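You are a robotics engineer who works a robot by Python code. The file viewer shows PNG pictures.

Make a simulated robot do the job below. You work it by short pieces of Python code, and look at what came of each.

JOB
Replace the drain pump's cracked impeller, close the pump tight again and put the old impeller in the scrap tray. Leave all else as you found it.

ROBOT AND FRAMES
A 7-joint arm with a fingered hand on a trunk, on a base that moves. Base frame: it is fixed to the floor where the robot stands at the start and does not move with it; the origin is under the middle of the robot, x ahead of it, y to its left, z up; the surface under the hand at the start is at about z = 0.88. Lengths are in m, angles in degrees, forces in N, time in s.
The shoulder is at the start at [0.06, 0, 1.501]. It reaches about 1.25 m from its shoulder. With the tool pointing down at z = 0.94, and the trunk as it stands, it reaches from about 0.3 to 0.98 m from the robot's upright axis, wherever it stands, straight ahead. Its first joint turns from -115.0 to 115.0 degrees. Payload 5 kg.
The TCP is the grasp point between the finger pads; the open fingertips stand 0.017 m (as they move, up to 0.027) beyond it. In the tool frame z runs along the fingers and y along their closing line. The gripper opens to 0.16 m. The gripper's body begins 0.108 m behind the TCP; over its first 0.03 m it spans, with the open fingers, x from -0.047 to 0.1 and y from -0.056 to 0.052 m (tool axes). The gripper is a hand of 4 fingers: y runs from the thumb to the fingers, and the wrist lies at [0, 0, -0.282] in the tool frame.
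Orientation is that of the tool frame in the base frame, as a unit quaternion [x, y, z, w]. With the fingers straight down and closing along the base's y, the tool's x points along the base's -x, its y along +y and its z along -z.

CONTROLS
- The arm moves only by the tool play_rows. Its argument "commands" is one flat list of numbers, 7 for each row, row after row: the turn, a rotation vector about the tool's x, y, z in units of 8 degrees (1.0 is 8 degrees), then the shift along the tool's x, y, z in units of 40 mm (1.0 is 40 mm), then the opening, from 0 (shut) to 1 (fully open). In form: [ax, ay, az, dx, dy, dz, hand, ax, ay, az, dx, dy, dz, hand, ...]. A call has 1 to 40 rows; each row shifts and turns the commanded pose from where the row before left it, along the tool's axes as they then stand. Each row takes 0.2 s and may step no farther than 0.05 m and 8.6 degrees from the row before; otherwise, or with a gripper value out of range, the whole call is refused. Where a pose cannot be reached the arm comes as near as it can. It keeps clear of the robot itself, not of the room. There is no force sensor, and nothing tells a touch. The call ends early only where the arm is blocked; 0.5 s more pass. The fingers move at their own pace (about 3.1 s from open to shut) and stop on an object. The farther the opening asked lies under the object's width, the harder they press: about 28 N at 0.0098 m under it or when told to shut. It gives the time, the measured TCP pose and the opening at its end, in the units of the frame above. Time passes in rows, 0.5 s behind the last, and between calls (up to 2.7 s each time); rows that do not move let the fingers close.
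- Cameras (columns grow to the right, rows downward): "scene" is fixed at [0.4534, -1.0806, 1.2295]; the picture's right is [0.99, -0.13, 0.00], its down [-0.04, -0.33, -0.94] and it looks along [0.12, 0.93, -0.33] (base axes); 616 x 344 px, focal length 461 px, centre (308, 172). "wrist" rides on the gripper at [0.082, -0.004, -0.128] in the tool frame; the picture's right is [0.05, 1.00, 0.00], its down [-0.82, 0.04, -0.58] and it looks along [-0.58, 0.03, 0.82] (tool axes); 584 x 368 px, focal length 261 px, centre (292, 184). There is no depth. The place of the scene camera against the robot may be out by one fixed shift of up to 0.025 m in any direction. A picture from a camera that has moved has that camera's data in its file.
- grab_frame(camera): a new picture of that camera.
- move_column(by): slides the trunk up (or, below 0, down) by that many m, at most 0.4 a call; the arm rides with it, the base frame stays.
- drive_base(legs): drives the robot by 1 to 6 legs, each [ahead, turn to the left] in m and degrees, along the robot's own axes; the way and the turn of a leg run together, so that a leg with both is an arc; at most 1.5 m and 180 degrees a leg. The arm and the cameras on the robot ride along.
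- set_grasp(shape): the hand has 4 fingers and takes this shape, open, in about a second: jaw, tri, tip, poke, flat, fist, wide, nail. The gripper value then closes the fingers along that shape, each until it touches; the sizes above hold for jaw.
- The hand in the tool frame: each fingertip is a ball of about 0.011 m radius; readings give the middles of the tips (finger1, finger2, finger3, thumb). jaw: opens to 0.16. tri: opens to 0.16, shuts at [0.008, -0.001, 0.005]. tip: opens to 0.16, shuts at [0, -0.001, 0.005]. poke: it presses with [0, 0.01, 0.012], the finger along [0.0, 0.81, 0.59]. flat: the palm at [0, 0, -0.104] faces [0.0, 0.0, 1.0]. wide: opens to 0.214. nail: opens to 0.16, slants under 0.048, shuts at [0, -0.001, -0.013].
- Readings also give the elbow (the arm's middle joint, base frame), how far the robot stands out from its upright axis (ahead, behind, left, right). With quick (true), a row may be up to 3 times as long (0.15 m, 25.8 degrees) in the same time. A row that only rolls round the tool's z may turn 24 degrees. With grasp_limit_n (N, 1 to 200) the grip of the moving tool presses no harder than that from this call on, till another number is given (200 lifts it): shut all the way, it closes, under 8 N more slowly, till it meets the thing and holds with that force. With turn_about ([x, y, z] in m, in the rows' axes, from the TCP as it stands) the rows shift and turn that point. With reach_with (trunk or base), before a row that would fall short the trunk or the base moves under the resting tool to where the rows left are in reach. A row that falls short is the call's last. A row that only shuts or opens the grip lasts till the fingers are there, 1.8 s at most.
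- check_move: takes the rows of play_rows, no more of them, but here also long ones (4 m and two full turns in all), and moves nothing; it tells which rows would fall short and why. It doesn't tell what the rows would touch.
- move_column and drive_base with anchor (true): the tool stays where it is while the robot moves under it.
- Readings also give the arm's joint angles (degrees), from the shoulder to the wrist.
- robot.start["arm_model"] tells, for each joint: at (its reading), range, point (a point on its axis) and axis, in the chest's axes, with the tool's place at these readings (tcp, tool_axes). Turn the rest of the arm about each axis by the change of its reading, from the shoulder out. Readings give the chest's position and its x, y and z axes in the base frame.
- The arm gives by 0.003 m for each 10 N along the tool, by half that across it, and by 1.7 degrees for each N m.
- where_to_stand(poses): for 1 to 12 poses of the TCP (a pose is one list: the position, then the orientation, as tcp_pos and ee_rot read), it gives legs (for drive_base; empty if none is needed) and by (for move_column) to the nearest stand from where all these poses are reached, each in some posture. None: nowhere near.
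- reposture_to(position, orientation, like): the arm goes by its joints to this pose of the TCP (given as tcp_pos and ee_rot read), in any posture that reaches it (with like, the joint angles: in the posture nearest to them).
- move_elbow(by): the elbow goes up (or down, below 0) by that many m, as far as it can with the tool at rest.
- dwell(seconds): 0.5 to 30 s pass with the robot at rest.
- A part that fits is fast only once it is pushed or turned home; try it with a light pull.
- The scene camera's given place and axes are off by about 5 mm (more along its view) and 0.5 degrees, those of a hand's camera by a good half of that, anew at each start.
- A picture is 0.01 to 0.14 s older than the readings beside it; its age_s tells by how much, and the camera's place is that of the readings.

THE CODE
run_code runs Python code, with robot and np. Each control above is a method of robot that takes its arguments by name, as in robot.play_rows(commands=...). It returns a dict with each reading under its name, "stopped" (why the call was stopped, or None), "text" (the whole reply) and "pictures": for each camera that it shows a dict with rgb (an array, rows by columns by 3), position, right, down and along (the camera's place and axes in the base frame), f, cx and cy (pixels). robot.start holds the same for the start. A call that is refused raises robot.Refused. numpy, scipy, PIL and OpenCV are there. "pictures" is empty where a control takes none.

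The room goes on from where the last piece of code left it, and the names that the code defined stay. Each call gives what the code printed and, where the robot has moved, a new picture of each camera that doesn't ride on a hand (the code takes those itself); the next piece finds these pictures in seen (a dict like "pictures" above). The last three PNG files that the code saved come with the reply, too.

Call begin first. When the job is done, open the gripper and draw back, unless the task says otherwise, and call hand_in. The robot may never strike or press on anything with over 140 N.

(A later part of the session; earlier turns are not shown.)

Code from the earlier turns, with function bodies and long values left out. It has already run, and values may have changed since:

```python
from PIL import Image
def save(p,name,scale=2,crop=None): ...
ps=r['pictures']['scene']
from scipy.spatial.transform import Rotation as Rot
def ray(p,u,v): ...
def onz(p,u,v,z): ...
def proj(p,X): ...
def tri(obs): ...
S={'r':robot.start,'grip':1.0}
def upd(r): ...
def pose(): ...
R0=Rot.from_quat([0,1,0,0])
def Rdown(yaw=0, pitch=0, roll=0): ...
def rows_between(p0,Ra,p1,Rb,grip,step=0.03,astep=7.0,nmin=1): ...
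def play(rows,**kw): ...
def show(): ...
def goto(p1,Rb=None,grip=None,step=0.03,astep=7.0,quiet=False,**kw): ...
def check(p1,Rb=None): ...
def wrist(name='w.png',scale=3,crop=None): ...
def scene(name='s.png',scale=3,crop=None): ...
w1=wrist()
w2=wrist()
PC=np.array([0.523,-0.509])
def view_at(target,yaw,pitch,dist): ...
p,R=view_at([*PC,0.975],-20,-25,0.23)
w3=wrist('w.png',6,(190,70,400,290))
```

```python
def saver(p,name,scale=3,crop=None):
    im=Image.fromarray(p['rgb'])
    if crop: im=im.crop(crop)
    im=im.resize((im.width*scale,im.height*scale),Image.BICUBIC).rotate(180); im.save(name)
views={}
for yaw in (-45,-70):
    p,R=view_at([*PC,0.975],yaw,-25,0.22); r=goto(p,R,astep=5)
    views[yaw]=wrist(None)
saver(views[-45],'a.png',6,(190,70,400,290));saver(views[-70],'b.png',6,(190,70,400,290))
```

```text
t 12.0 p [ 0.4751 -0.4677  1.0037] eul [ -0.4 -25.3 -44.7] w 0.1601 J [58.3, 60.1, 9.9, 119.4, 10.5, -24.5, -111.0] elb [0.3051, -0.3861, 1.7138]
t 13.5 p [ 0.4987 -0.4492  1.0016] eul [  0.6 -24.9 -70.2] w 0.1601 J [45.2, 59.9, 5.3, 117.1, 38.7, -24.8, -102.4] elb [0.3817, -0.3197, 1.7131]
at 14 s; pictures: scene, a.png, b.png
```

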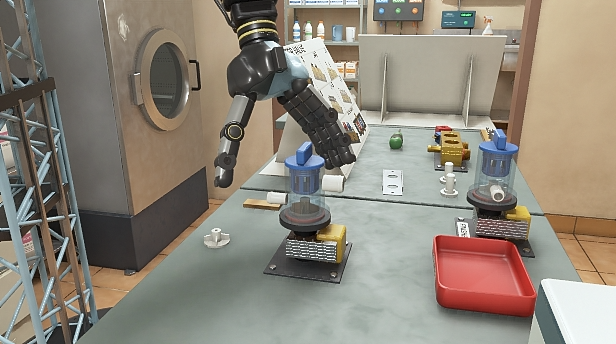

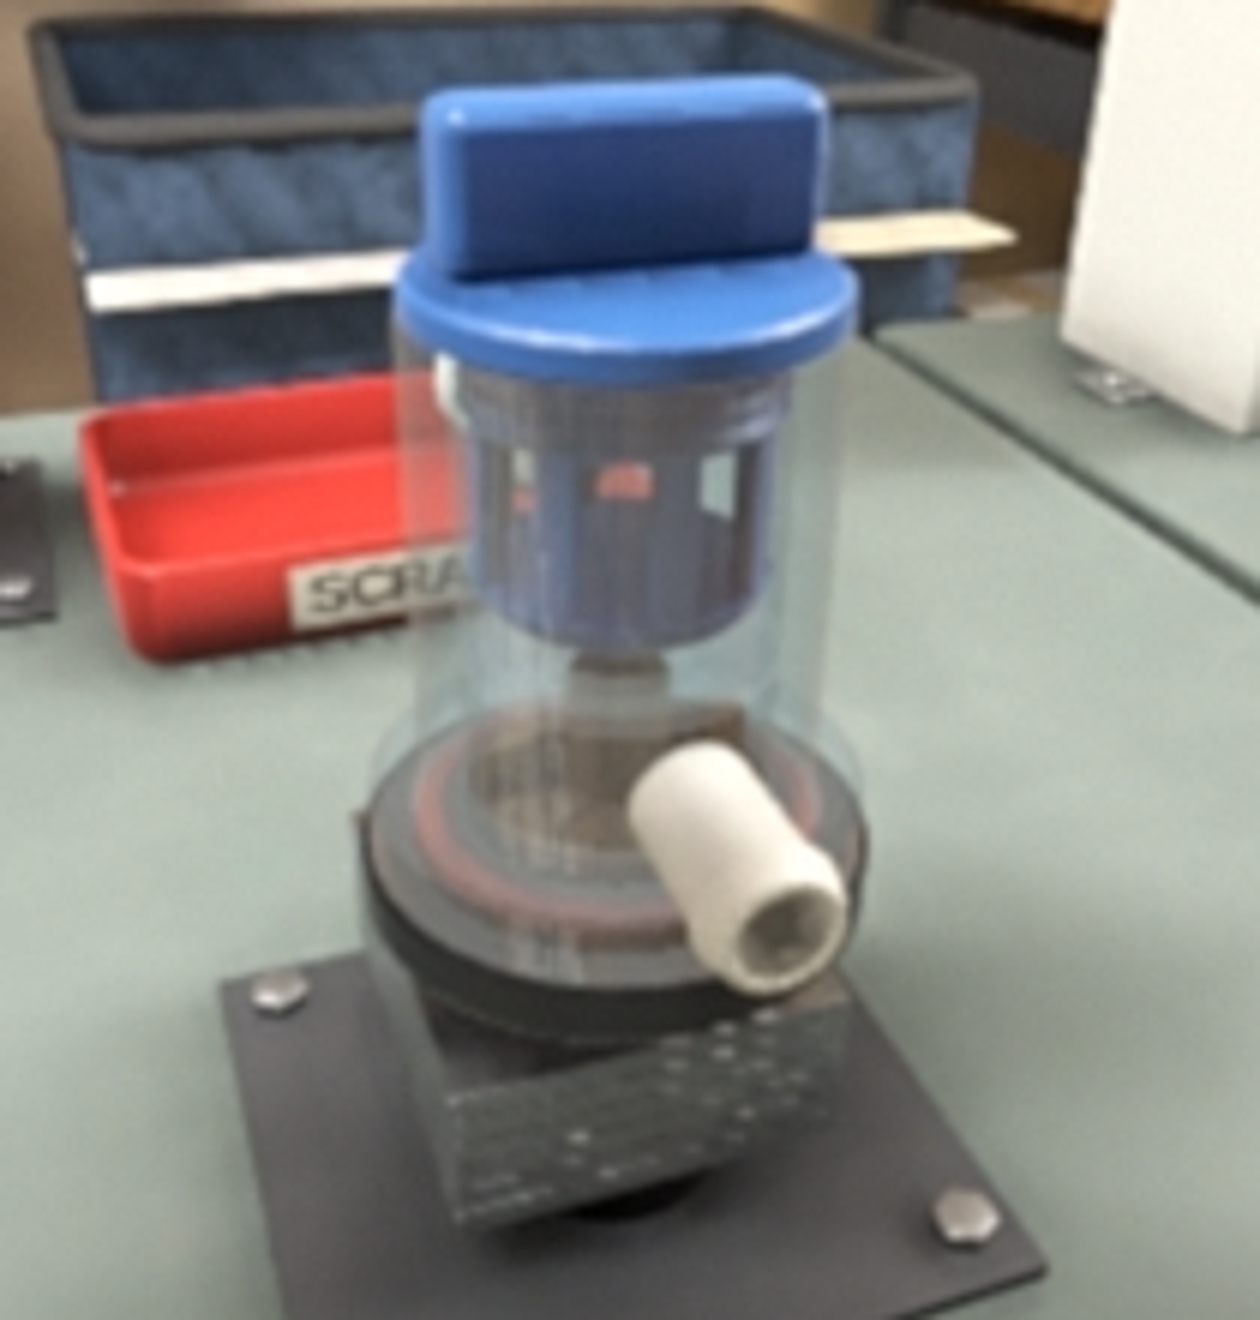

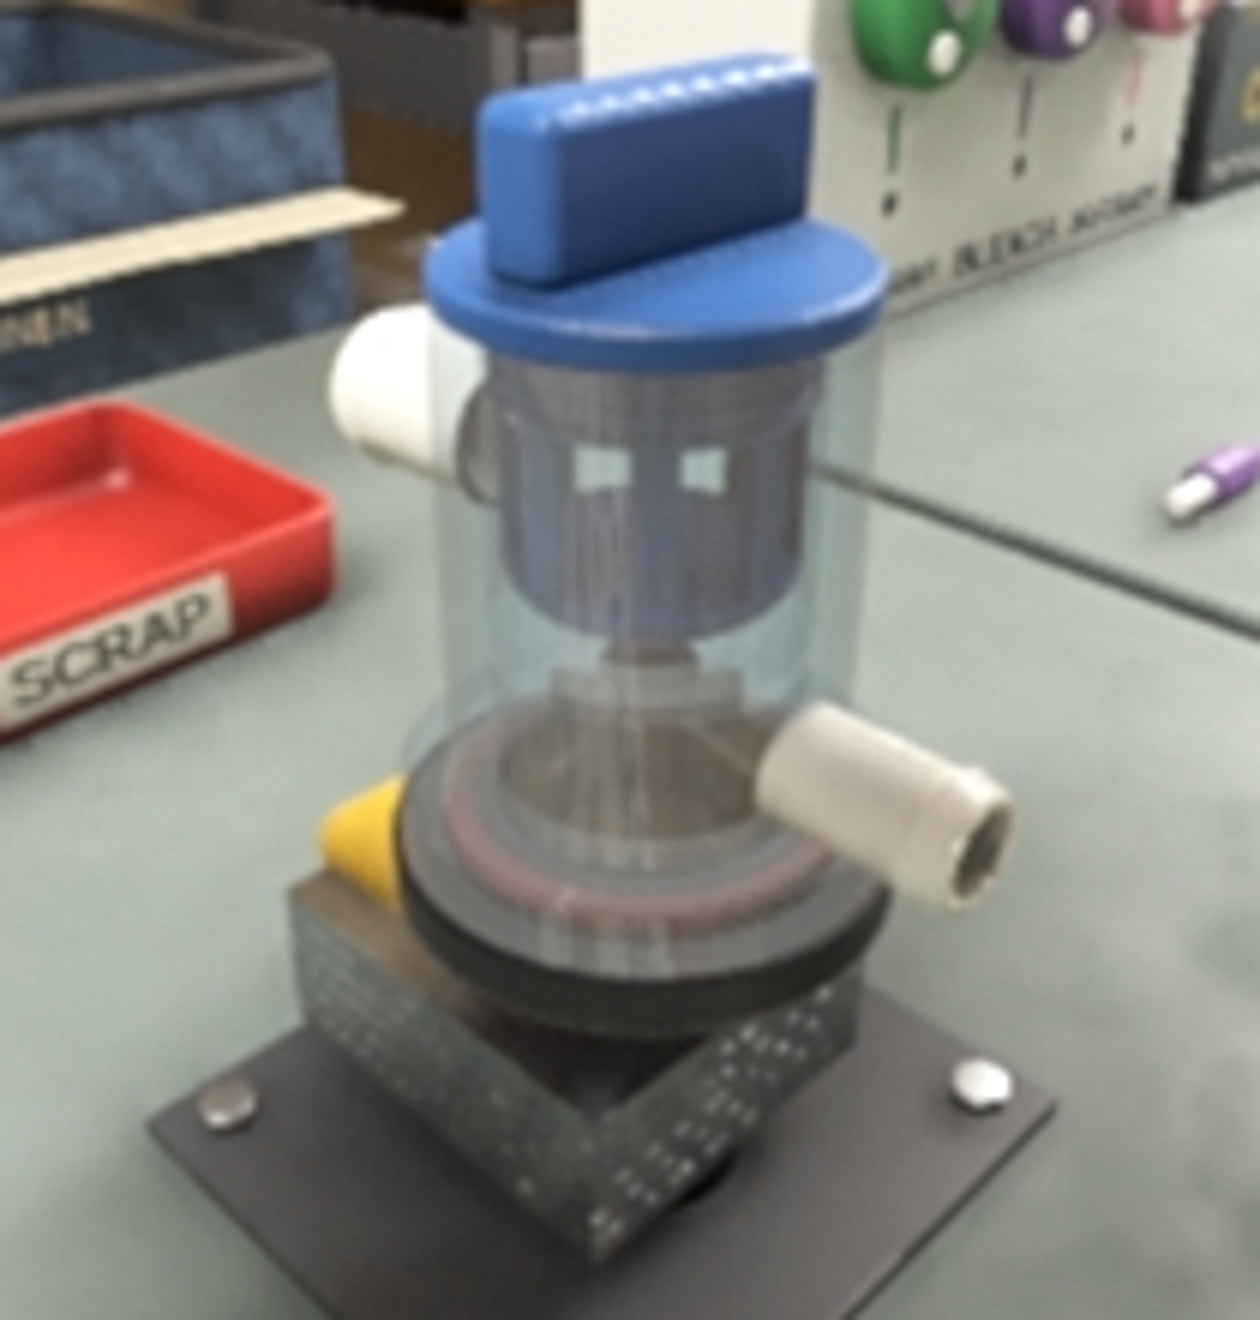

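```python
p0,Ra=pose()
goto(p0+[0,0,0.16])
print(tri([(w1,853/3,688/3),(w2,978/3,928/3),(w3,1086/3,915/3)]))
SC=np.array([0.84,-0.475])
p,R=view_at([*SC,0.975],-40,-25,0.23); print(p); check(p+[0,0,0.16],R)
goto(p+[0,0,0.16],R); goto(p+[0,0,0.02],R)
ws=wrist(None); saver(ws,'a.png',6,(190,50,400,290))
```

```text
t 15.2 p [ 0.5004 -0.4497  1.1615] eul [  0.1 -24.8 -70.3] w 0.1601 J [33.4, 41.1, -8.1, 123.8, 51.2, -9.4, -110.5] elb [0.3593, -0.203, 1.8495]
(array([ 0.8043, -0.4777,  1.0481]), [array([0.6, 0.6]), array([ 0.1, -1.1]), array([-1.1,  0.4])])
[ 0.7828 -0.4308  1.0082]
every row is in reach
fingertips at the last pose, as now bent (base frame): [[0.821, -0.345, 1.152], [0.842, -0.362, 1.164], [0.863, -0.38, 1.177], [0.725, -0.501, 1.166]]
t 17.9 p [ 0.7837 -0.43    1.1714] eul [  0.1 -24.8 -40.2] w 0.1601 J [13.8, 54.4, -22.4, 92.2, 46.9, 15.6, -116.8] elb [0.4731, -0.12, 1.7614]
t 19.5 p [ 0.7815 -0.4303  1.0252] eul [ -0.2 -25.2 -39.7] w 0.1601 J [22.1, 66.0, -10.3, 87.2, 45.5, 3.7, -119.3] elb [0.4973, -0.187, 1.6653]
at 19 s; pictures: scene, a.png
```

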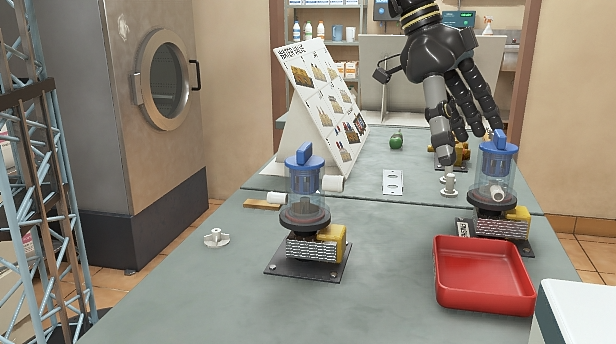

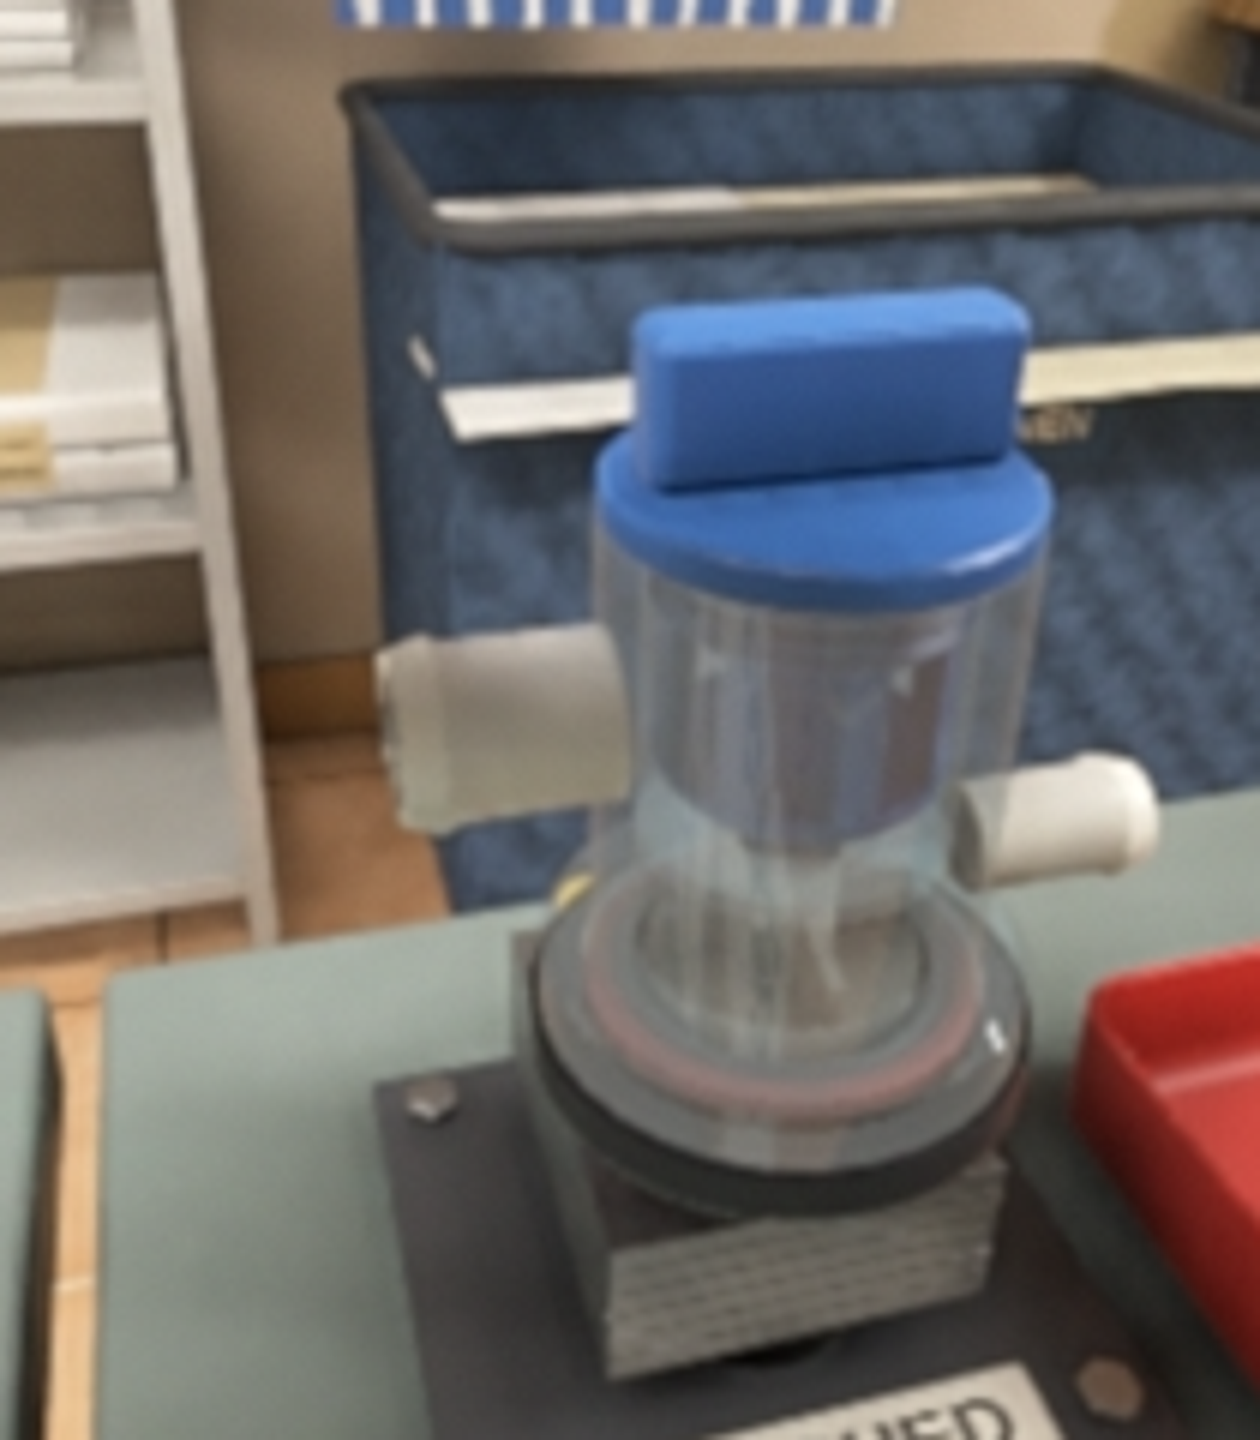

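```python
p0,Ra=pose()
goto(p0+[0,0,0.16])
data=[]
def snap(tag=None):
    p=wrist(None); p['tcp']=pose(); p['tag']=tag; data.append(p); return p
for w,t in ((w1,'w1'),(w2,'w2'),(w3,'w3'),(views[-45],'v45'),(views[-70],'v70')):
    w['tag']=t; data.append(w)
goto([0.53,-0.50,1.18],Rdown(-20))
for yaw in (25,-20,-65,-110,-155,-200):
    R=Rdown(yaw)
    p=np.array([*PC,1.11])+R.apply([0.03,0,0])
    p0,Ra=pose()
    goto(p,R); snap('top%d'%yaw)
ims=[Image.fromarray(d['rgb']).crop((150,0,440,250)).resize((580,500),Image.BICUBIC) for d in data[-6:]]
M=Image.new('RGB',(1740,1000))
for i,im in enumerate(ims): M.paste(im,((i%3)*580,(i//3)*500))
M.save('m.png')
```

```text
t 21.1 p [ 0.7819 -0.4312  1.1861] eul [ -0.1 -25.2 -39.6] w 0.1601 J [13.8, 53.0, -22.6, 92.9, 45.4, 15.6, -116.0] elb [0.4682, -0.1174, 1.7721]
t 23.4 p [ 0.5306 -0.4997  1.1785] eul [  0.2  -0.2 -20.3] w 0.1601 J [29.7, 48.5, -23.5, 99.6, 29.5, 38.0, -139.5] elb [0.3998, -0.2129, 1.8028]
t 25.2 p [ 0.4938 -0.5232  1.1108] eul [-0.1  0.1 25.4] w 0.1601 J [50.0, 51.9, -0.3, 99.4, 0.2, 28.7, -165.8] elb [0.3294, -0.3255, 1.7779]
t 27.3 p [ 0.4948 -0.4971  1.1114] eul [ -0.    0.2 -20.4] w 0.1601 J [43.2, 51.0, -7.3, 102.3, 12.0, 27.7, -128.2] elb [0.3599, -0.2875, 1.783]
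t 29.1 p [ 0.5114 -0.4814  1.108 ] eul [  0.1   0.2 -64.7] w 0.1601 J [34.4, 52.3, -16.6, 102.5, 27.8, 29.5, -94.7] elb [0.3998, -0.2487, 1.7753]
t 30.9 p [ 0.5332 -0.4817  1.111 ] eul [  -0.2   -0.  -110.5] w 0.1601 J [25.3, 55.5, -27.4, 100.2, 41.5, 34.9, -57.2] elb [0.4407, -0.2028, 1.7541]
t 32.9 p [ 0.5498 -0.4961  1.1101] eul [   0.4    0.  -154.7] w 0.1601 J [19.1, 60.6, -37.5, 96.6, 52.7, 41.7, -19.1] elb [0.4765, -0.1721, 1.7183]
t 34.7 p [ 0.5509 -0.5184  1.111 ] eul [  0.2  -0.2 160.2] w 0.1601 J [16.4, 65.5, -45.2, 93.2, 59.4, 48.5, 22.5] elb [0.4973, -0.1621, 1.6819]
at 35 s; pictures: scene, m.png
```

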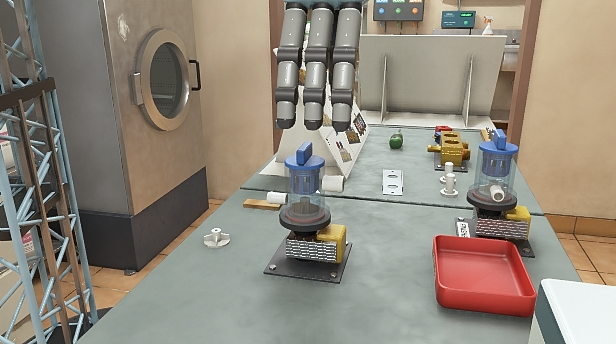

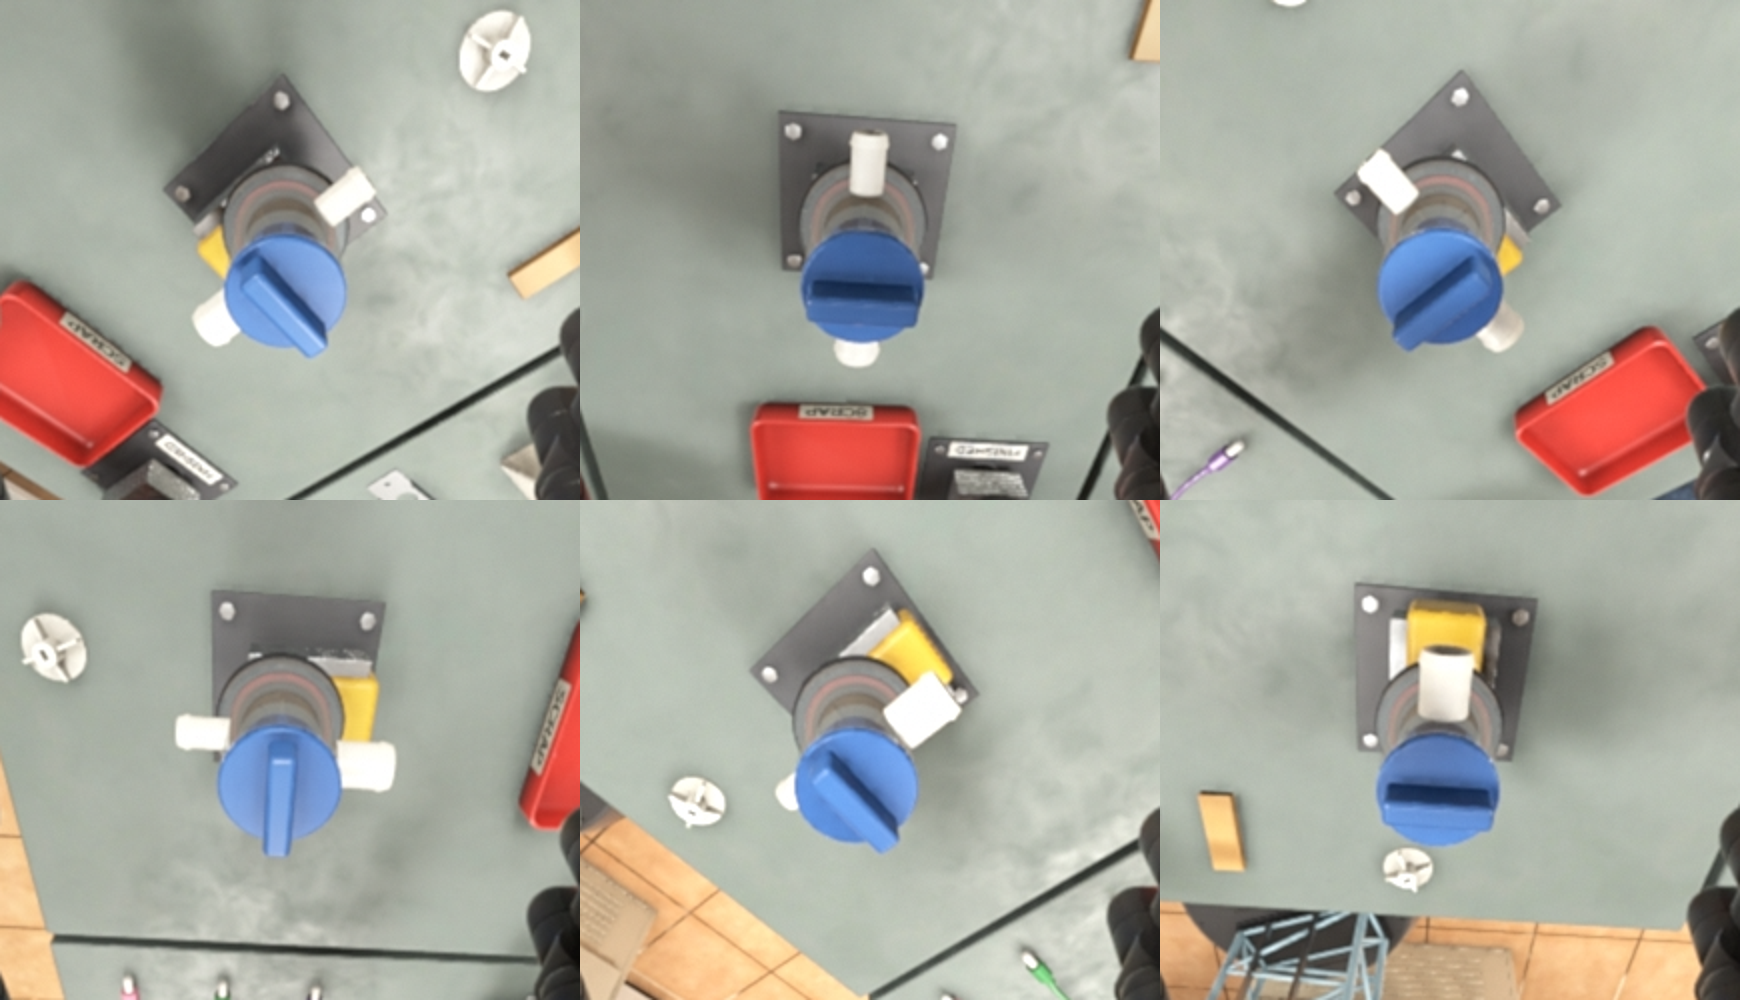

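```python
from scipy.optimize import least_squares
D={d['tag']:d for d in data}
obs=[]
def addm(tag,ox,oy,pts):
    for k,(u,v) in pts.items(): obs.append((tag,k,150+(u-ox)/2,(v-oy)/2))
def add3(tag,pts):
    for k,(u,v) in pts.items(): obs.append((tag,k,u/3,v/3))
def addr(tag,pts,crop=(190,70,400,290),s=6):
    for k,(u,v) in pts.items(): obs.append((tag,k,crop[2]-u/s,crop[3]-v/s))
addm('top25',0,0,dict(A=(282,100),B=(369,215),D=(183,193),cA=(282,73),cB=(387,213),cD=(163,190),I=(504,54)))
addm('top-20',580,0,dict(A=(793,131),B=(939,142),D=(793,261),cA=(779,110),cB=(956,124),cD=(782,269),cC=(933,279)))
addm('top-65',1160,0,dict(B=(1460,96),A=(1353,198),C=(1541,206),cB=(1463,69),cA=(1334,194),cC=(1560,206)))
addm('top-110',0,500,dict(B=(227,610),C=(368,621),cB=(211,590),cC=(386,602),I=(44,654)))
addm('top-155',580,500,dict(C=(871,576),B=(769,674),D=(961,693),cC=(874,548),cB=(750,671),cD=(980,693),I=(692,810)))
addm('top-200',1160,500,dict(C=(1370,604),D=(1520,617),B=(1370,740),A=(1503,749),cC=(1355,582),cD=(1538,598),cB=(1357,749),cA=(1511,761),I=(1407,882)))
add3('w3',dict(A=(741,215),B=(1044,238),cA=(708,175),cB=(1084,203),cD=(739,411)))
add3('w2',dict(A=(748,293),B=(921,321),D=(737,440),C=(892,462),cA=(733,269),cB=(942,303),cD=(722,450),cC=(905,475),I=(904,72)))
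add3('w1',dict(A=(778,87),B=(917,156),D=(733,227),C=(862,285),cA=(770,63),cB=(935,145),cD=(717,232),cC=(870,298)))
addr('v45',dict(C=(279,990),A=(966,1216),cC=(220,982),cA=(1047,1268)))
addr('v70',dict(C=(227,1104),A=(981,1083),cC=(148,1123),cA=(1056,1102)))
def camR(p): return np.array([p['right'],p['down'],p['along']]).T
def corrected(p,m,e=np.zeros(6)):
    Rm=Rot.from_matrix(camR(p))
    q=dict(p); q['position']=np.array(p['position'])+Rm.apply(m[:3])+e[:3]
    Rn=(Rot.from_rotvec(e[3:])*Rm*Rot.from_rotvec(m[3:6])).as_matrix()
    q['right'],q['down'],q['along']=Rn.T
    return q
def BA(obs,verbose=True):
    tags=sorted({o[0] for o in obs}); keys=sorted({o[1] for o in obs})
    X0=np.array([tri([(D[t],u,v) for t,kk,u,v in obs if kk==k])[0] for k in keys])
    def f(x):
        m=x[:6];E=x[6:6+6*len(tags)].reshape(-1,6);X=x[6+6*len(tags):].reshape(-1,3)
        cs={t:corrected(D[t],m,E[i]) for i,t in enumerate(tags)}
        res=[(proj(cs[t],X[keys.index(k)])-[u,v])/0.35 for t,k,u,v in obs]
        return np.r_[np.ravel(res),m[:3]/0.004,m[3:]/0.006,(E/[.001,.001,.001,.003,.003,.003]).ravel()]
    s=least_squares(f,np.r_[np.zeros(6+6*len(tags)),X0.ravel()],x_scale=0.001)
    x=s.x;m=x[:6];E=x[6:6+6*len(tags)].reshape(-1,6);X=x[6+6*len(tags):].reshape(-1,3)
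    if verbose:
        print('mount',m[:3],np.degrees(m[3:]),'rms px',np.sqrt(np.mean(s.fun[:2*len(obs)]**2))*0.35)
        cov=np.linalg.inv(s.jac.T@s.jac); sd=np.sqrt(np.diag(cov)); print('sd mount',sd[:6],'sd pt',sd[-3:])
        for t,e in zip(tags,E): print(t,e[:3]*1000,np.degrees(e[3:]))
        for k,xx in zip(keys,X): print(k,xx)
    return m,{t:corrected(D[t],m,E[i]) for i,t in enumerate(tags)},dict(zip(keys,X))
MOUNT,CAM,LM=BA(obs)
print('centre',np.mean([LM[k] for k in 'ABCD'],0),np.mean([LM['c'+k] for k in 'ABCD'],0))
d=LM['cD']-LM['cA']+LM['cC']-LM['cB']; print(np.degrees(np.arctan2(d[1],d[0])))
```

```text
mount [-0.0001  0.0036  0.0101] [ 0.1391  0.0046 -0.0457] rms px 0.2749941057699845
sd mount [0.0013 0.0019 0.002  0.0034 0.004  0.0049] sd pt [0.0007 0.0007 0.0024]
top-110 [-0.1024 -0.2459 -1.2665] [-0.0124 -0.001   0.0064]
top-155 [0.2565 0.021  0.5858] [ 0.0001  0.0459 -0.0523]
top-20 [-0.2167  0.6394 -0.3363] [0.099  0.0855 0.0537]
top-200 [-0.1649  0.3059 -0.7943] [ 0.0352 -0.0956  0.0826]
top-65 [-0.0917  0.0284 -0.359 ] [ 0.0535 -0.0078  0.035 ]
top25 [-0.1383  0.143   0.8218] [ 0.0549  0.0159 -0.0307]
v45 [-0.1402 -0.1161  0.3767] [-0.0319 -0.0138 -0.0052]
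v70 [ 0.0729 -0.234  -0.8895] [ 0.0711 -0.0079 -0.0309]
w1 [-0.2387 -0.1657  0.6427] [-0.0567  0.0153 -0.0314]
w2 [0.2589 0.1377 0.6001] [ 0.025  -0.0956 -0.0208]
w3 [ 0.5044 -0.5137  0.6182] [-0.0981 -0.0725 -0.0231]
A [ 0.4735 -0.5364  0.8879]
B [ 0.5061 -0.452   0.8884]
C [ 0.5847 -0.4829  0.888 ]
D [ 0.5525 -0.5667  0.8883]
I [ 0.3941 -0.4399  0.9004]
cA [ 0.4614 -0.5413  0.8838]
cB [ 0.5006 -0.4398  0.8837]
cC [ 0.5973 -0.4776  0.8835]
cD [ 0.5583 -0.5789  0.8836]
centre [ 0.5292 -0.5095  0.8882] [ 0.5294 -0.5094  0.8836]
-21.28440170919164
at 35 s; pictures: none, as the robot has not moved
```

```python
import cv2
def projN(p,X):
    d=np.asarray(X)-p['position']; a=d@p['along']
    return np.c_[p['cx']+p['f']*(d@p['right'])/a,p['cy']+p['f']*(d@p['down'])/a]
def circ(c,r,z,n=72):
    t=np.linspace(0,2*np.pi,n+1); return np.c_[c[0]+r*np.cos(t),c[1]+r*np.sin(t),np.full(n+1,z)]
def box(c,lx,ly,z0,z1,yaw):
    R=Rot.from_euler('z',yaw,degrees=True)
    P=np.array([[sx*lx/2,sy*ly/2,z] for z in (z0,z1) for sx,sy in ((-1,-1),(1,-1),(1,1),(-1,1))])
    return R.apply(P)+[c[0],c[1],0]
def bluemask(p):
    a=p['rgb'].astype(float); return np.clip(((a[...,2]-a[...,0])/(a[...,2]+20)-0.22)/0.22,0,1)
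def rmask(p,parts,ss=4):
    m=np.zeros((p['rgb'].shape[0]*ss,p['rgb'].shape[1]*ss),np.uint8)
    for P in parts:
        h=cv2.convexHull(((projN(p,P)*ss-0.5)*16).astype(np.int32)); cv2.fillConvexPoly(m,h,255,cv2.LINE_8,4)
    return cv2.resize(m,p['rgb'].shape[1::-1],interpolation=cv2.INTER_AREA)/255.
def capparts(x):
    cx,cy,r,z0,z1,z2,T,L,yaw=x
    return [np.r_[circ((cx,cy),r,z0),circ((cx,cy),r,z1)],box((cx,cy),T,L,z1,z2,yaw*1000)]
tags=['top25','top-20','top-65','top-110','top-155','top-200','w3','v45','v70']
x0=np.array([.529,-.5095,.028,1.022,1.027,1.048,.012,.05,-.0213])
rois={t:cv2.dilate((rmask(CAM[t],capparts(x0))>0).astype(np.uint8),np.ones((13,13)))>0 for t in tags}
BM={t:bluemask(CAM[t]) for t in tags}
def f(x): return np.concatenate([(cv2.GaussianBlur(rmask(CAM[t],capparts(x)),(0,0),0.8)-BM[t])[rois[t]] for t in tags])
def numjac(f,h):
    def J(x):
        return np.array([(f(x+np.eye(len(x))[i]*h)-f(x-np.eye(len(x))[i]*h))/(2*h) for i in range(len(x))]).T
    return J
s=least_squares(f,x0,jac=numjac(f,0.0004),loss='soft_l1',f_scale=0.2,x_scale=0.001,max_nfev=15); print(s.x)
CAP=s.x
def overlay(p,curves,crop,scale=6,rot=True):
    im=np.array(Image.fromarray(p['rgb']).crop(crop).resize(((crop[2]-crop[0])*scale,(crop[3]-crop[1])*scale),Image.BICUBIC))
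    cols=[(255,0,0),(0,255,0),(255,255,0),(255,0,255),(0,255,255),(255,128,0),(255,255,255),(0,0,0)]
    for i,C in enumerate(curves):
        uv=(projN(p,C)-crop[:2])*scale-0.5
        cv2.polylines(im,[(uv*16).astype(np.int32)],False,cols[i%8],1,cv2.LINE_AA,4)
    im=Image.fromarray(im)
    return im.rotate(180) if rot else im
def hcat(ims,name):
    M=Image.new('RGB',(sum(i.width for i in ims),max(i.height for i in ims)));x=0
    for i in ims: M.paste(i,(x,0));x+=i.width
    M.save(name)
c=CAP[:2]
cur=[circ(c,CAP[2],CAP[3]),circ(c,CAP[2],CAP[4]),capparts(CAP)[1][[4,5,6,7,4]],circ(c,0.037,0.95),circ(c,0.037,0.94),circ(c,0.028,0.95),circ(c,0.007,0.98),circ(c,0.02,0.995)]
hcat([overlay(CAM[t],cur,(225,100,365,290),5) for t in ('v45','v70','w3')],'m.png')
```

```text
[ 0.5225 -0.5067  0.0256  1.0246  1.0293  1.0488  0.0091  0.0436 -0.0203]
at 35 s; pictures: none, as the robot has not moved
```

View /workdir/runs/start0/m.png

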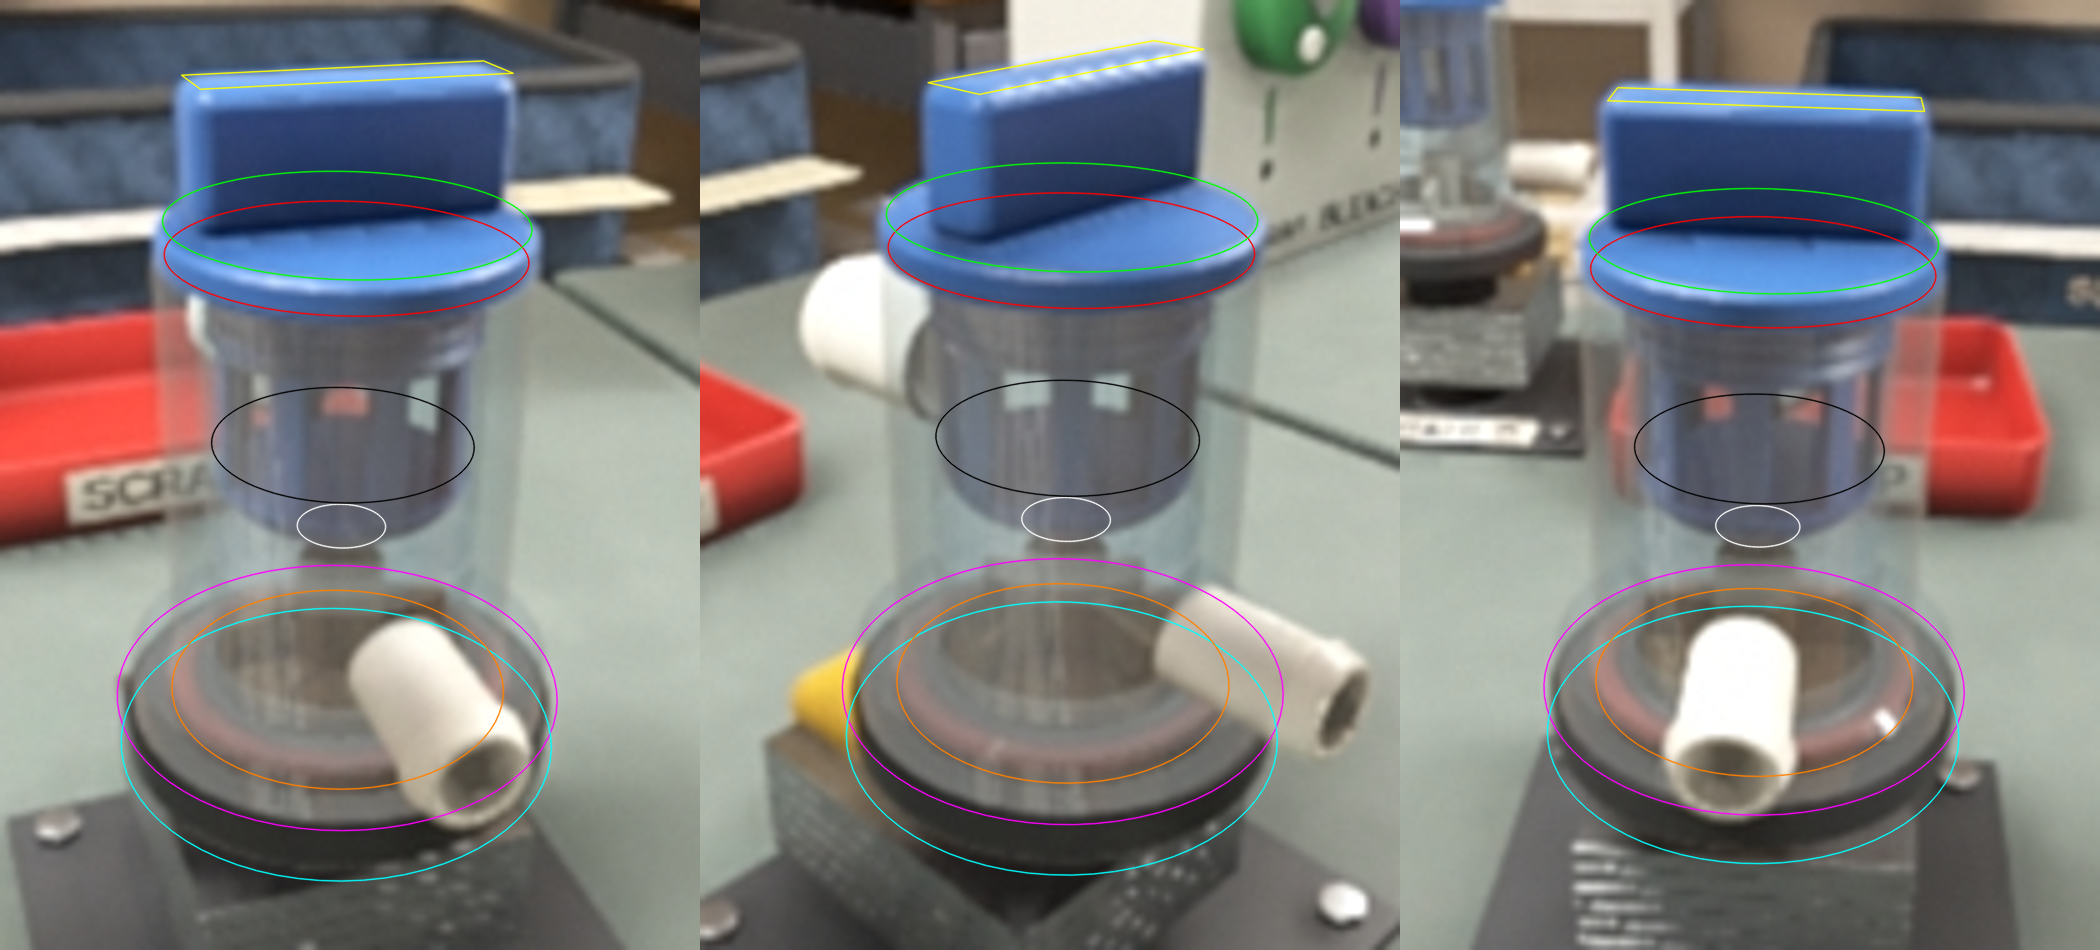

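```python
AX=np.array([0.5225,-0.5067]); PY=-21.3
def grip(w,n=None,**kw):
    g=float(np.clip(w/0.16,0,1))
    r=play([[0]*6+[g]]*(n or 1),**kw); return r
goto([*AX,1.12],Rdown(PY-180))
ims=[];ims2=[]
for sh,w in (('jaw',0.053),('tri',0.053),('tri',0.013),('tip',0.013),('nail',0.013)):
    if S['r']['shape']!=sh: upd(robot.set_grasp(shape=sh))
    r=grip(w,2); print(sh,r['width'],r['fingertips'])
    ims.append(Image.fromarray(scene(None)['rgb']).crop((255,0,365,170)).resize((385,595),Image.BICUBIC))
    p=wrist(None); ims2.append(Image.fromarray(p['rgb']).crop((140,60,470,368)).resize((385,360),Image.BICUBIC))
    D['shape_%s_%g'%(sh,w)]=p; p['tips']=r['fingertips']; p['tcp']=pose()
hcat(ims,'m1.png');hcat(ims2,'m2.png')
```

```text
t 35.5 p [ 0.5224 -0.5088  1.1187] eul [ -0.    0.2 158.7] w 0.1601 J [16.2, 62.8, -45.3, 98.4, 60.7, 46.6, 19.8] elb [0.4922, -0.1593, 1.7018]
jaw 0.0534 [[0.03, 0.0371, 0.006], [0.0002, 0.0365, 0.0065], [-0.0296, 0.0356, 0.0059], [-0.0003, -0.0384, 0.0037]]
tri 0.0536 [[0.0306, 0.0368, 0.006], [0.0003, 0.037, 0.0062], [-0.0303, 0.1213, -0.0112], [0.0002, -0.039, 0.0041]]
tri 0.0123 [[0.0299, 0.0151, 0.0054], [-0.0002, 0.0151, 0.0057], [-0.0306, 0.1241, -0.0139], [0.0008, -0.0169, 0.0028]]
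tip 0.0138 [[0.0299, 0.1233, -0.014], [0.0003, 0.0176, 0.006], [-0.0303, 0.1216, -0.011], [0.0003, -0.0203, 0.0036]]
nail 0.0131 [[0.0304, 0.1256, -0.0152], [0.0003, 0.017, -0.0118], [-0.0297, 0.1245, -0.016], [0.0004, -0.0204, -0.0143]]
at 54 s; pictures: scene, m1.png, m2.png
```

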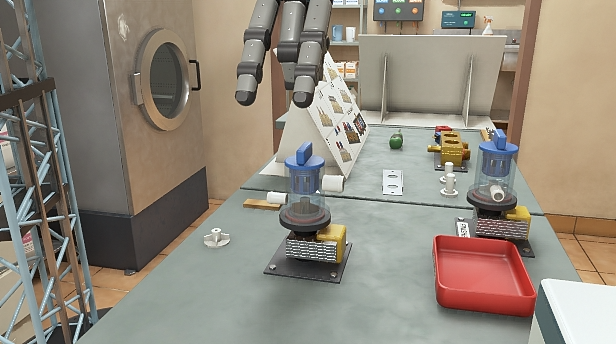

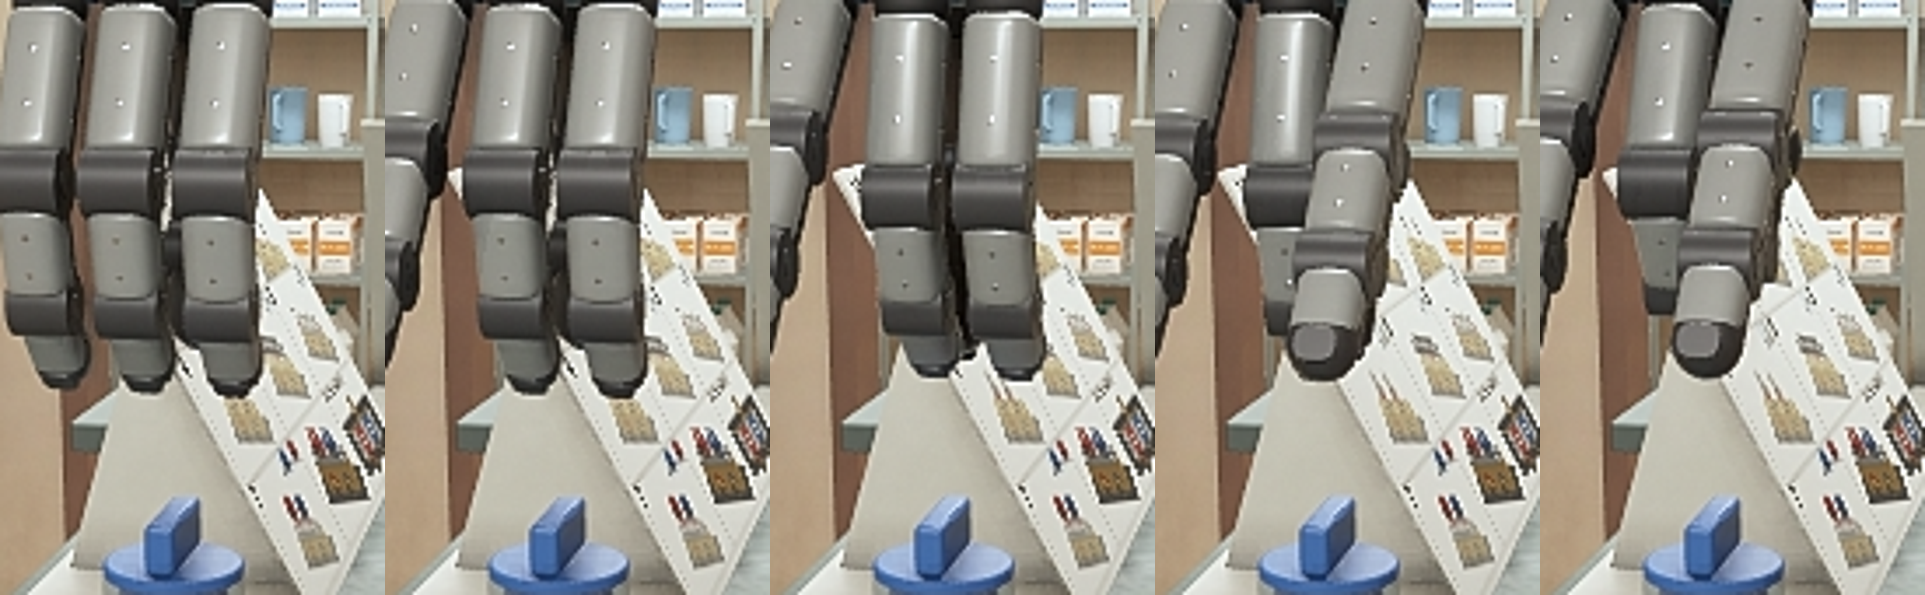

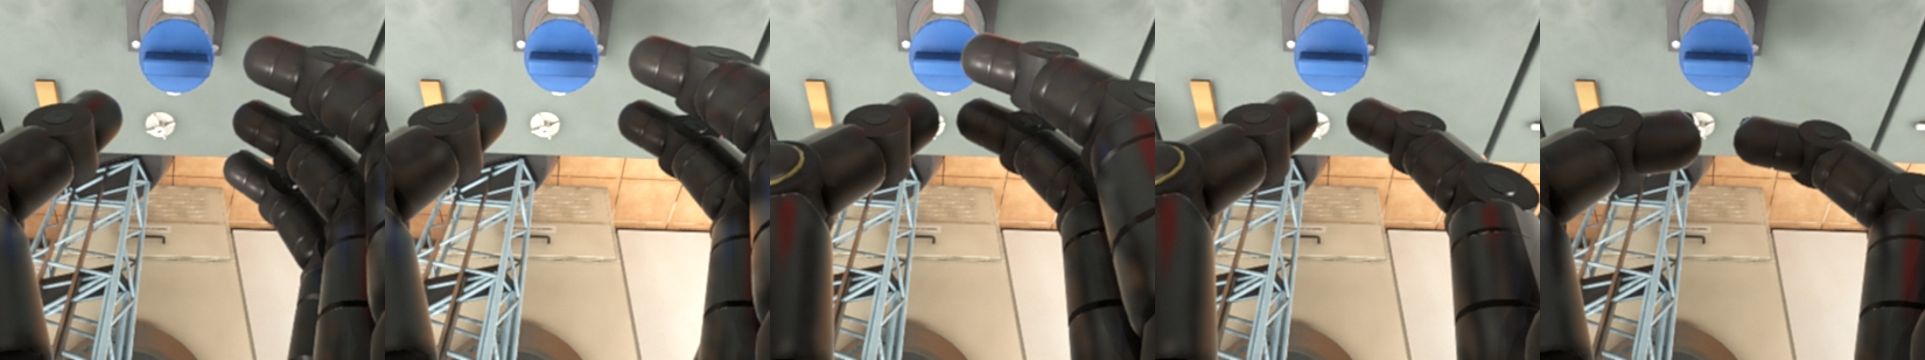

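```python
def sph(p,X,r):
    d=X-p['position'];d/=np.linalg.norm(d);a=np.cross(d,[0,0,1.]);a/=np.linalg.norm(a);b=np.cross(d,a)
    t=np.linspace(0,2*np.pi,50)[:,None];return X+r*(a*np.cos(t)+b*np.sin(t))
ims=[]
for k in ('shape_jaw_0.053','shape_tip_0.013'):
    p=D[k];q=corrected(p,MOUNT);P,R=p['tcp']
    cur=[sph(q,P+R.apply(t),0.011) for t in p['tips']]
    ims.append(overlay(q,cur,(200,70,400,260),5,False))
hcat(ims,'cal.png')
upd(robot.set_grasp(shape='jaw')); S['grip']=1.0
# dead-reckoned commanded pose
CM={'p':pose()[0].copy(),'R':pose()[1]}
LOG=[]
def playc(rows,**kw):
    for row in rows:
        CM['p']=CM['p']+CM['R'].apply(np.array(row[3:6])*0.04)
        CM['R']=CM['R']*Rot.from_rotvec(np.radians(np.array(row[:3])*8))
    r=play(rows,**kw); return r
def resid():
    p,R=pose(); return np.r_[(p-CM['p'])*1000,np.degrees((R*CM['R'].inv()).as_rotvec())]
def go(p1=None,Rb=None,w=None,step=0.03,astep=7.0,nmin=1,quiet=False,**kw):
    if p1 is None: p1=CM['p']
    if Rb is None: Rb=CM['R']
    g=S['grip'] if w is None else float(np.clip(w/0.16,0,1))
    r=playc(rows_between(CM['p'],CM['R'],np.array(p1,float),Rb,g,step,astep,nmin),**kw)
    e=resid(); LOG.append(e)
    if not quiet: print('t %.1f cmd'%r['time_s'],CM['p'],'yaw %.1f'%yawof(CM['R']),'res',np.round(e,1),'w',r['width'])
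    return r
def yawof(R):
    y=(R*R0.inv()).as_euler('xyz',degrees=True)[2]; return y-360 if y>50 else y
for i in range(4):
    go([*AX,1.14],Rdown(PY-180)); go([AX[0],AX[1]-0.15,1.16],Rdown(PY-140))
go([*AX,1.12],Rdown(PY-180))
print(np.mean(LOG,0),np.std(LOG,0))
```

```text
t 56.0 cmd [ 0.5225 -0.5067  1.14  ] yaw -201.3 res [-0.2 -0.1  1.2 -0.  -0.2 -0. ] w 0.1597
t 57.8 cmd [ 0.5225 -0.6567  1.16  ] yaw -161.3 res [ 0.3  0.  -0.6  0.2  0.  -0.2] w 0.1597
t 59.5 cmd [ 0.5225 -0.5067  1.14  ] yaw -201.3 res [ 0.   2.3 -0.2  0.   0.2 -0.3] w 0.1597
t 61.4 cmd [ 0.5225 -0.6567  1.16  ] yaw -161.3 res [ 1.4  1.3 -1.1 -0.   0.1 -0.1] w 0.1597
t 63.0 cmd [ 0.5225 -0.5067  1.14  ] yaw -201.3 res [ 0.9  0.5  0.  -0.1  0.2 -0.3] w 0.1597
t 64.7 cmd [ 0.5225 -0.6567  1.16  ] yaw -161.3 res [-0.1  1.5  0.3  0.5  0.1 -0.1] w 0.1597
t 66.4 cmd [ 0.5225 -0.5067  1.14  ] yaw -201.3 res [ 0.5  0.7  0.3 -0.  -0.2 -0.4] w 0.1597
t 68.3 cmd [ 0.5225 -0.6567  1.16  ] yaw -161.3 res [-1.7  2.7 -1.3  0.2  0.2  0.1] w 0.1597
t 70.0 cmd [ 0.5225 -0.5067  1.12  ] yaw -201.3 res [ 0.2  1.3 -3.2  0.3  0.3 -0.2] w 0.1597
[ 0.1444  1.1333 -0.5111  0.1159  0.0769 -0.1446] [0.8098 0.9068 1.193  0.1738 0.1793 0.1307]
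at 70 s; pictures: scene, cal.png
```

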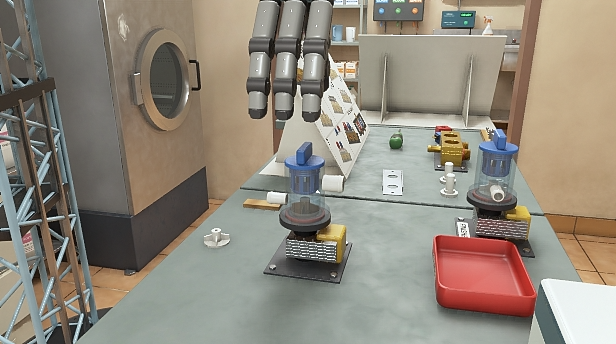

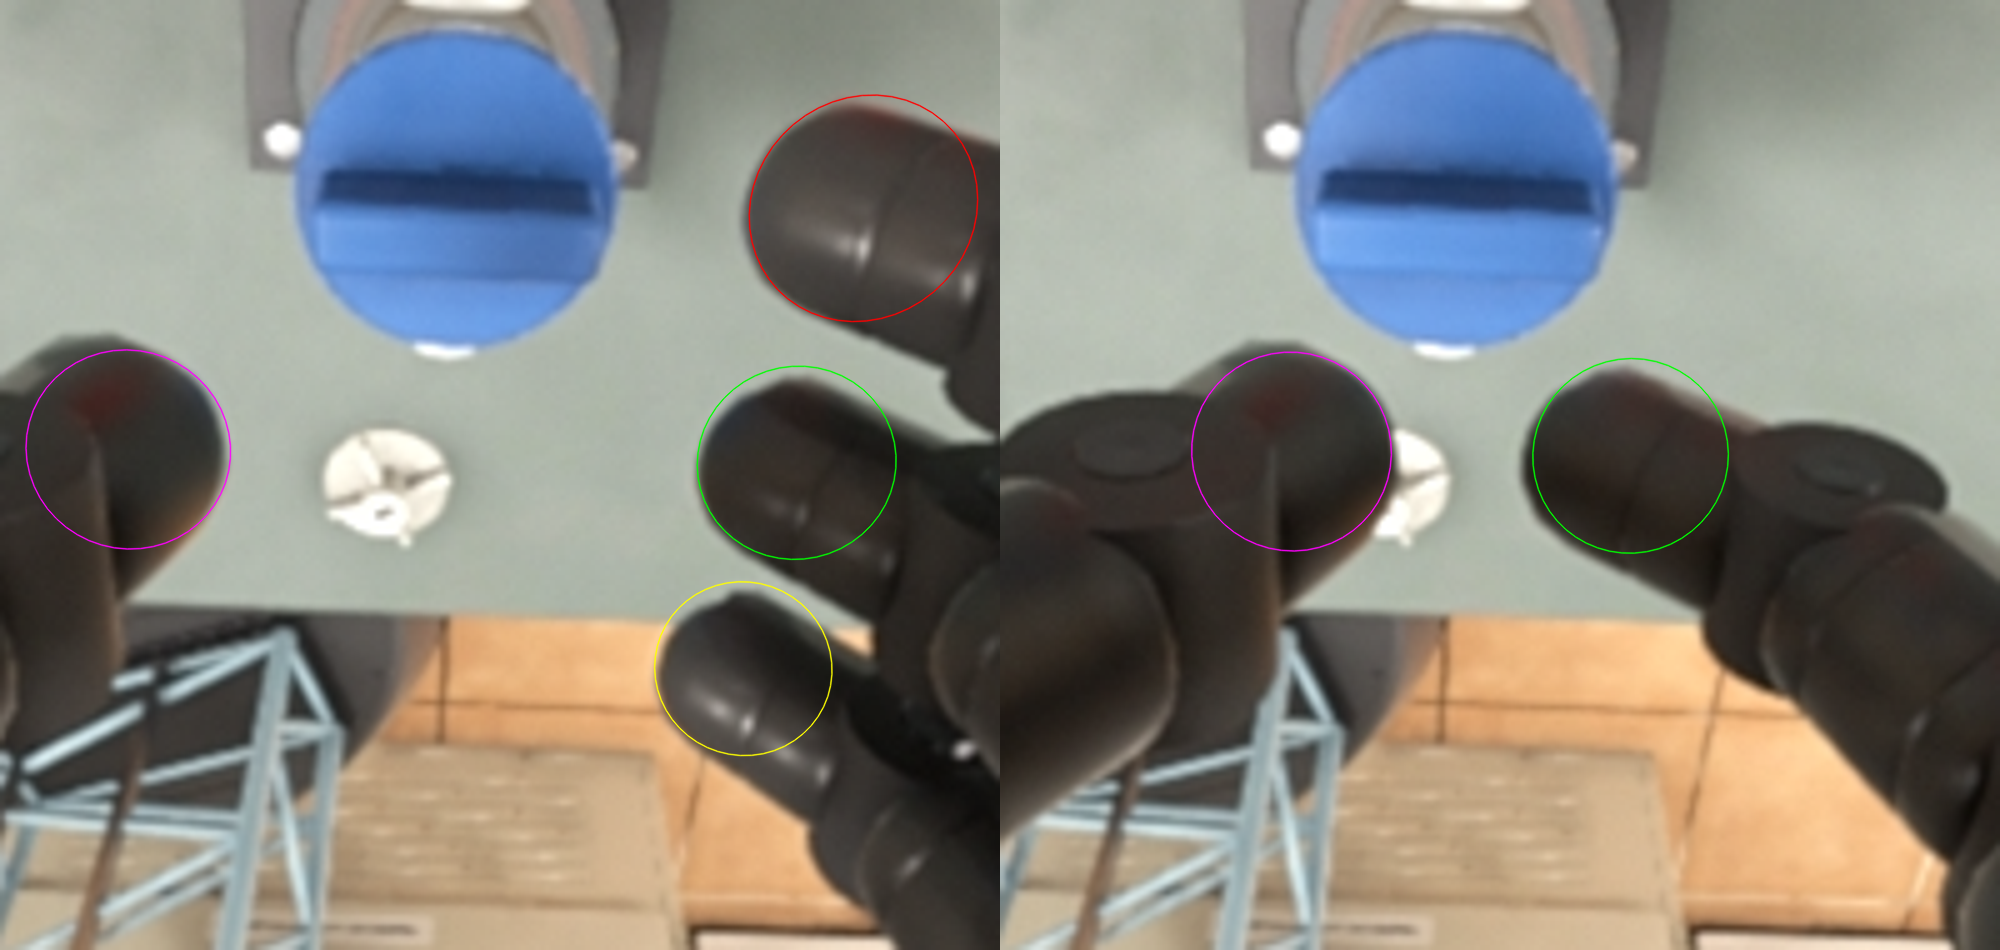

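```python
def fixcm(e):
    CM['p']=CM['p']+e[:3]/1000; CM['R']=Rot.from_rotvec(np.radians(e[3:]))*CM['R']
fixcm(np.mean(LOG,0)); LOG.clear()
GO=np.array([0,-0.001,0])  # grasp middle in tool axes
def at(xy,z,R): return np.array([xy[0],xy[1],z])-R.apply(GO)
Rh=Rdown(PY-180)
go(at(AX,1.10,Rh),Rh,w=0.10,nmin=5)
go(at(AX,0.998,Rh),Rh,step=0.015)
def look(name,wc=(150,40,440,300),sc=(240,110,380,290)):
    pw=wrist(None); ps_=scene(None); pw['tcp']=pose(); pw['cm']=dict(CM); pw['tips']=S['r']['fingertips']
    a=Image.fromarray(pw['rgb']).crop(wc); k=900/a.height; a=a.resize((int(a.width*k),900),Image.BICUBIC).rotate(180)
    b=Image.fromarray(ps_['rgb']).crop(sc); k=900/b.height; b=b.resize((int(b.width*k),900),Image.BICUBIC)
    hcat([a,b],name+'.png'); D[name]=pw; D[name+'_s']=ps_
    return pw,ps_
look('h0');
```

```text
t 71.5 cmd [ 0.5221 -0.5076  1.1   ] yaw -201.3 res [ 0.7  0.1  0.7  0.3  0.4 -0. ] w 0.1045
t 73.4 cmd [ 0.5221 -0.5076  0.998 ] yaw -201.3 res [ 2.5 -0.1  1.4  0.   0.1 -0. ] w 0.0992
at 73 s; pictures: scene, h0.png
```

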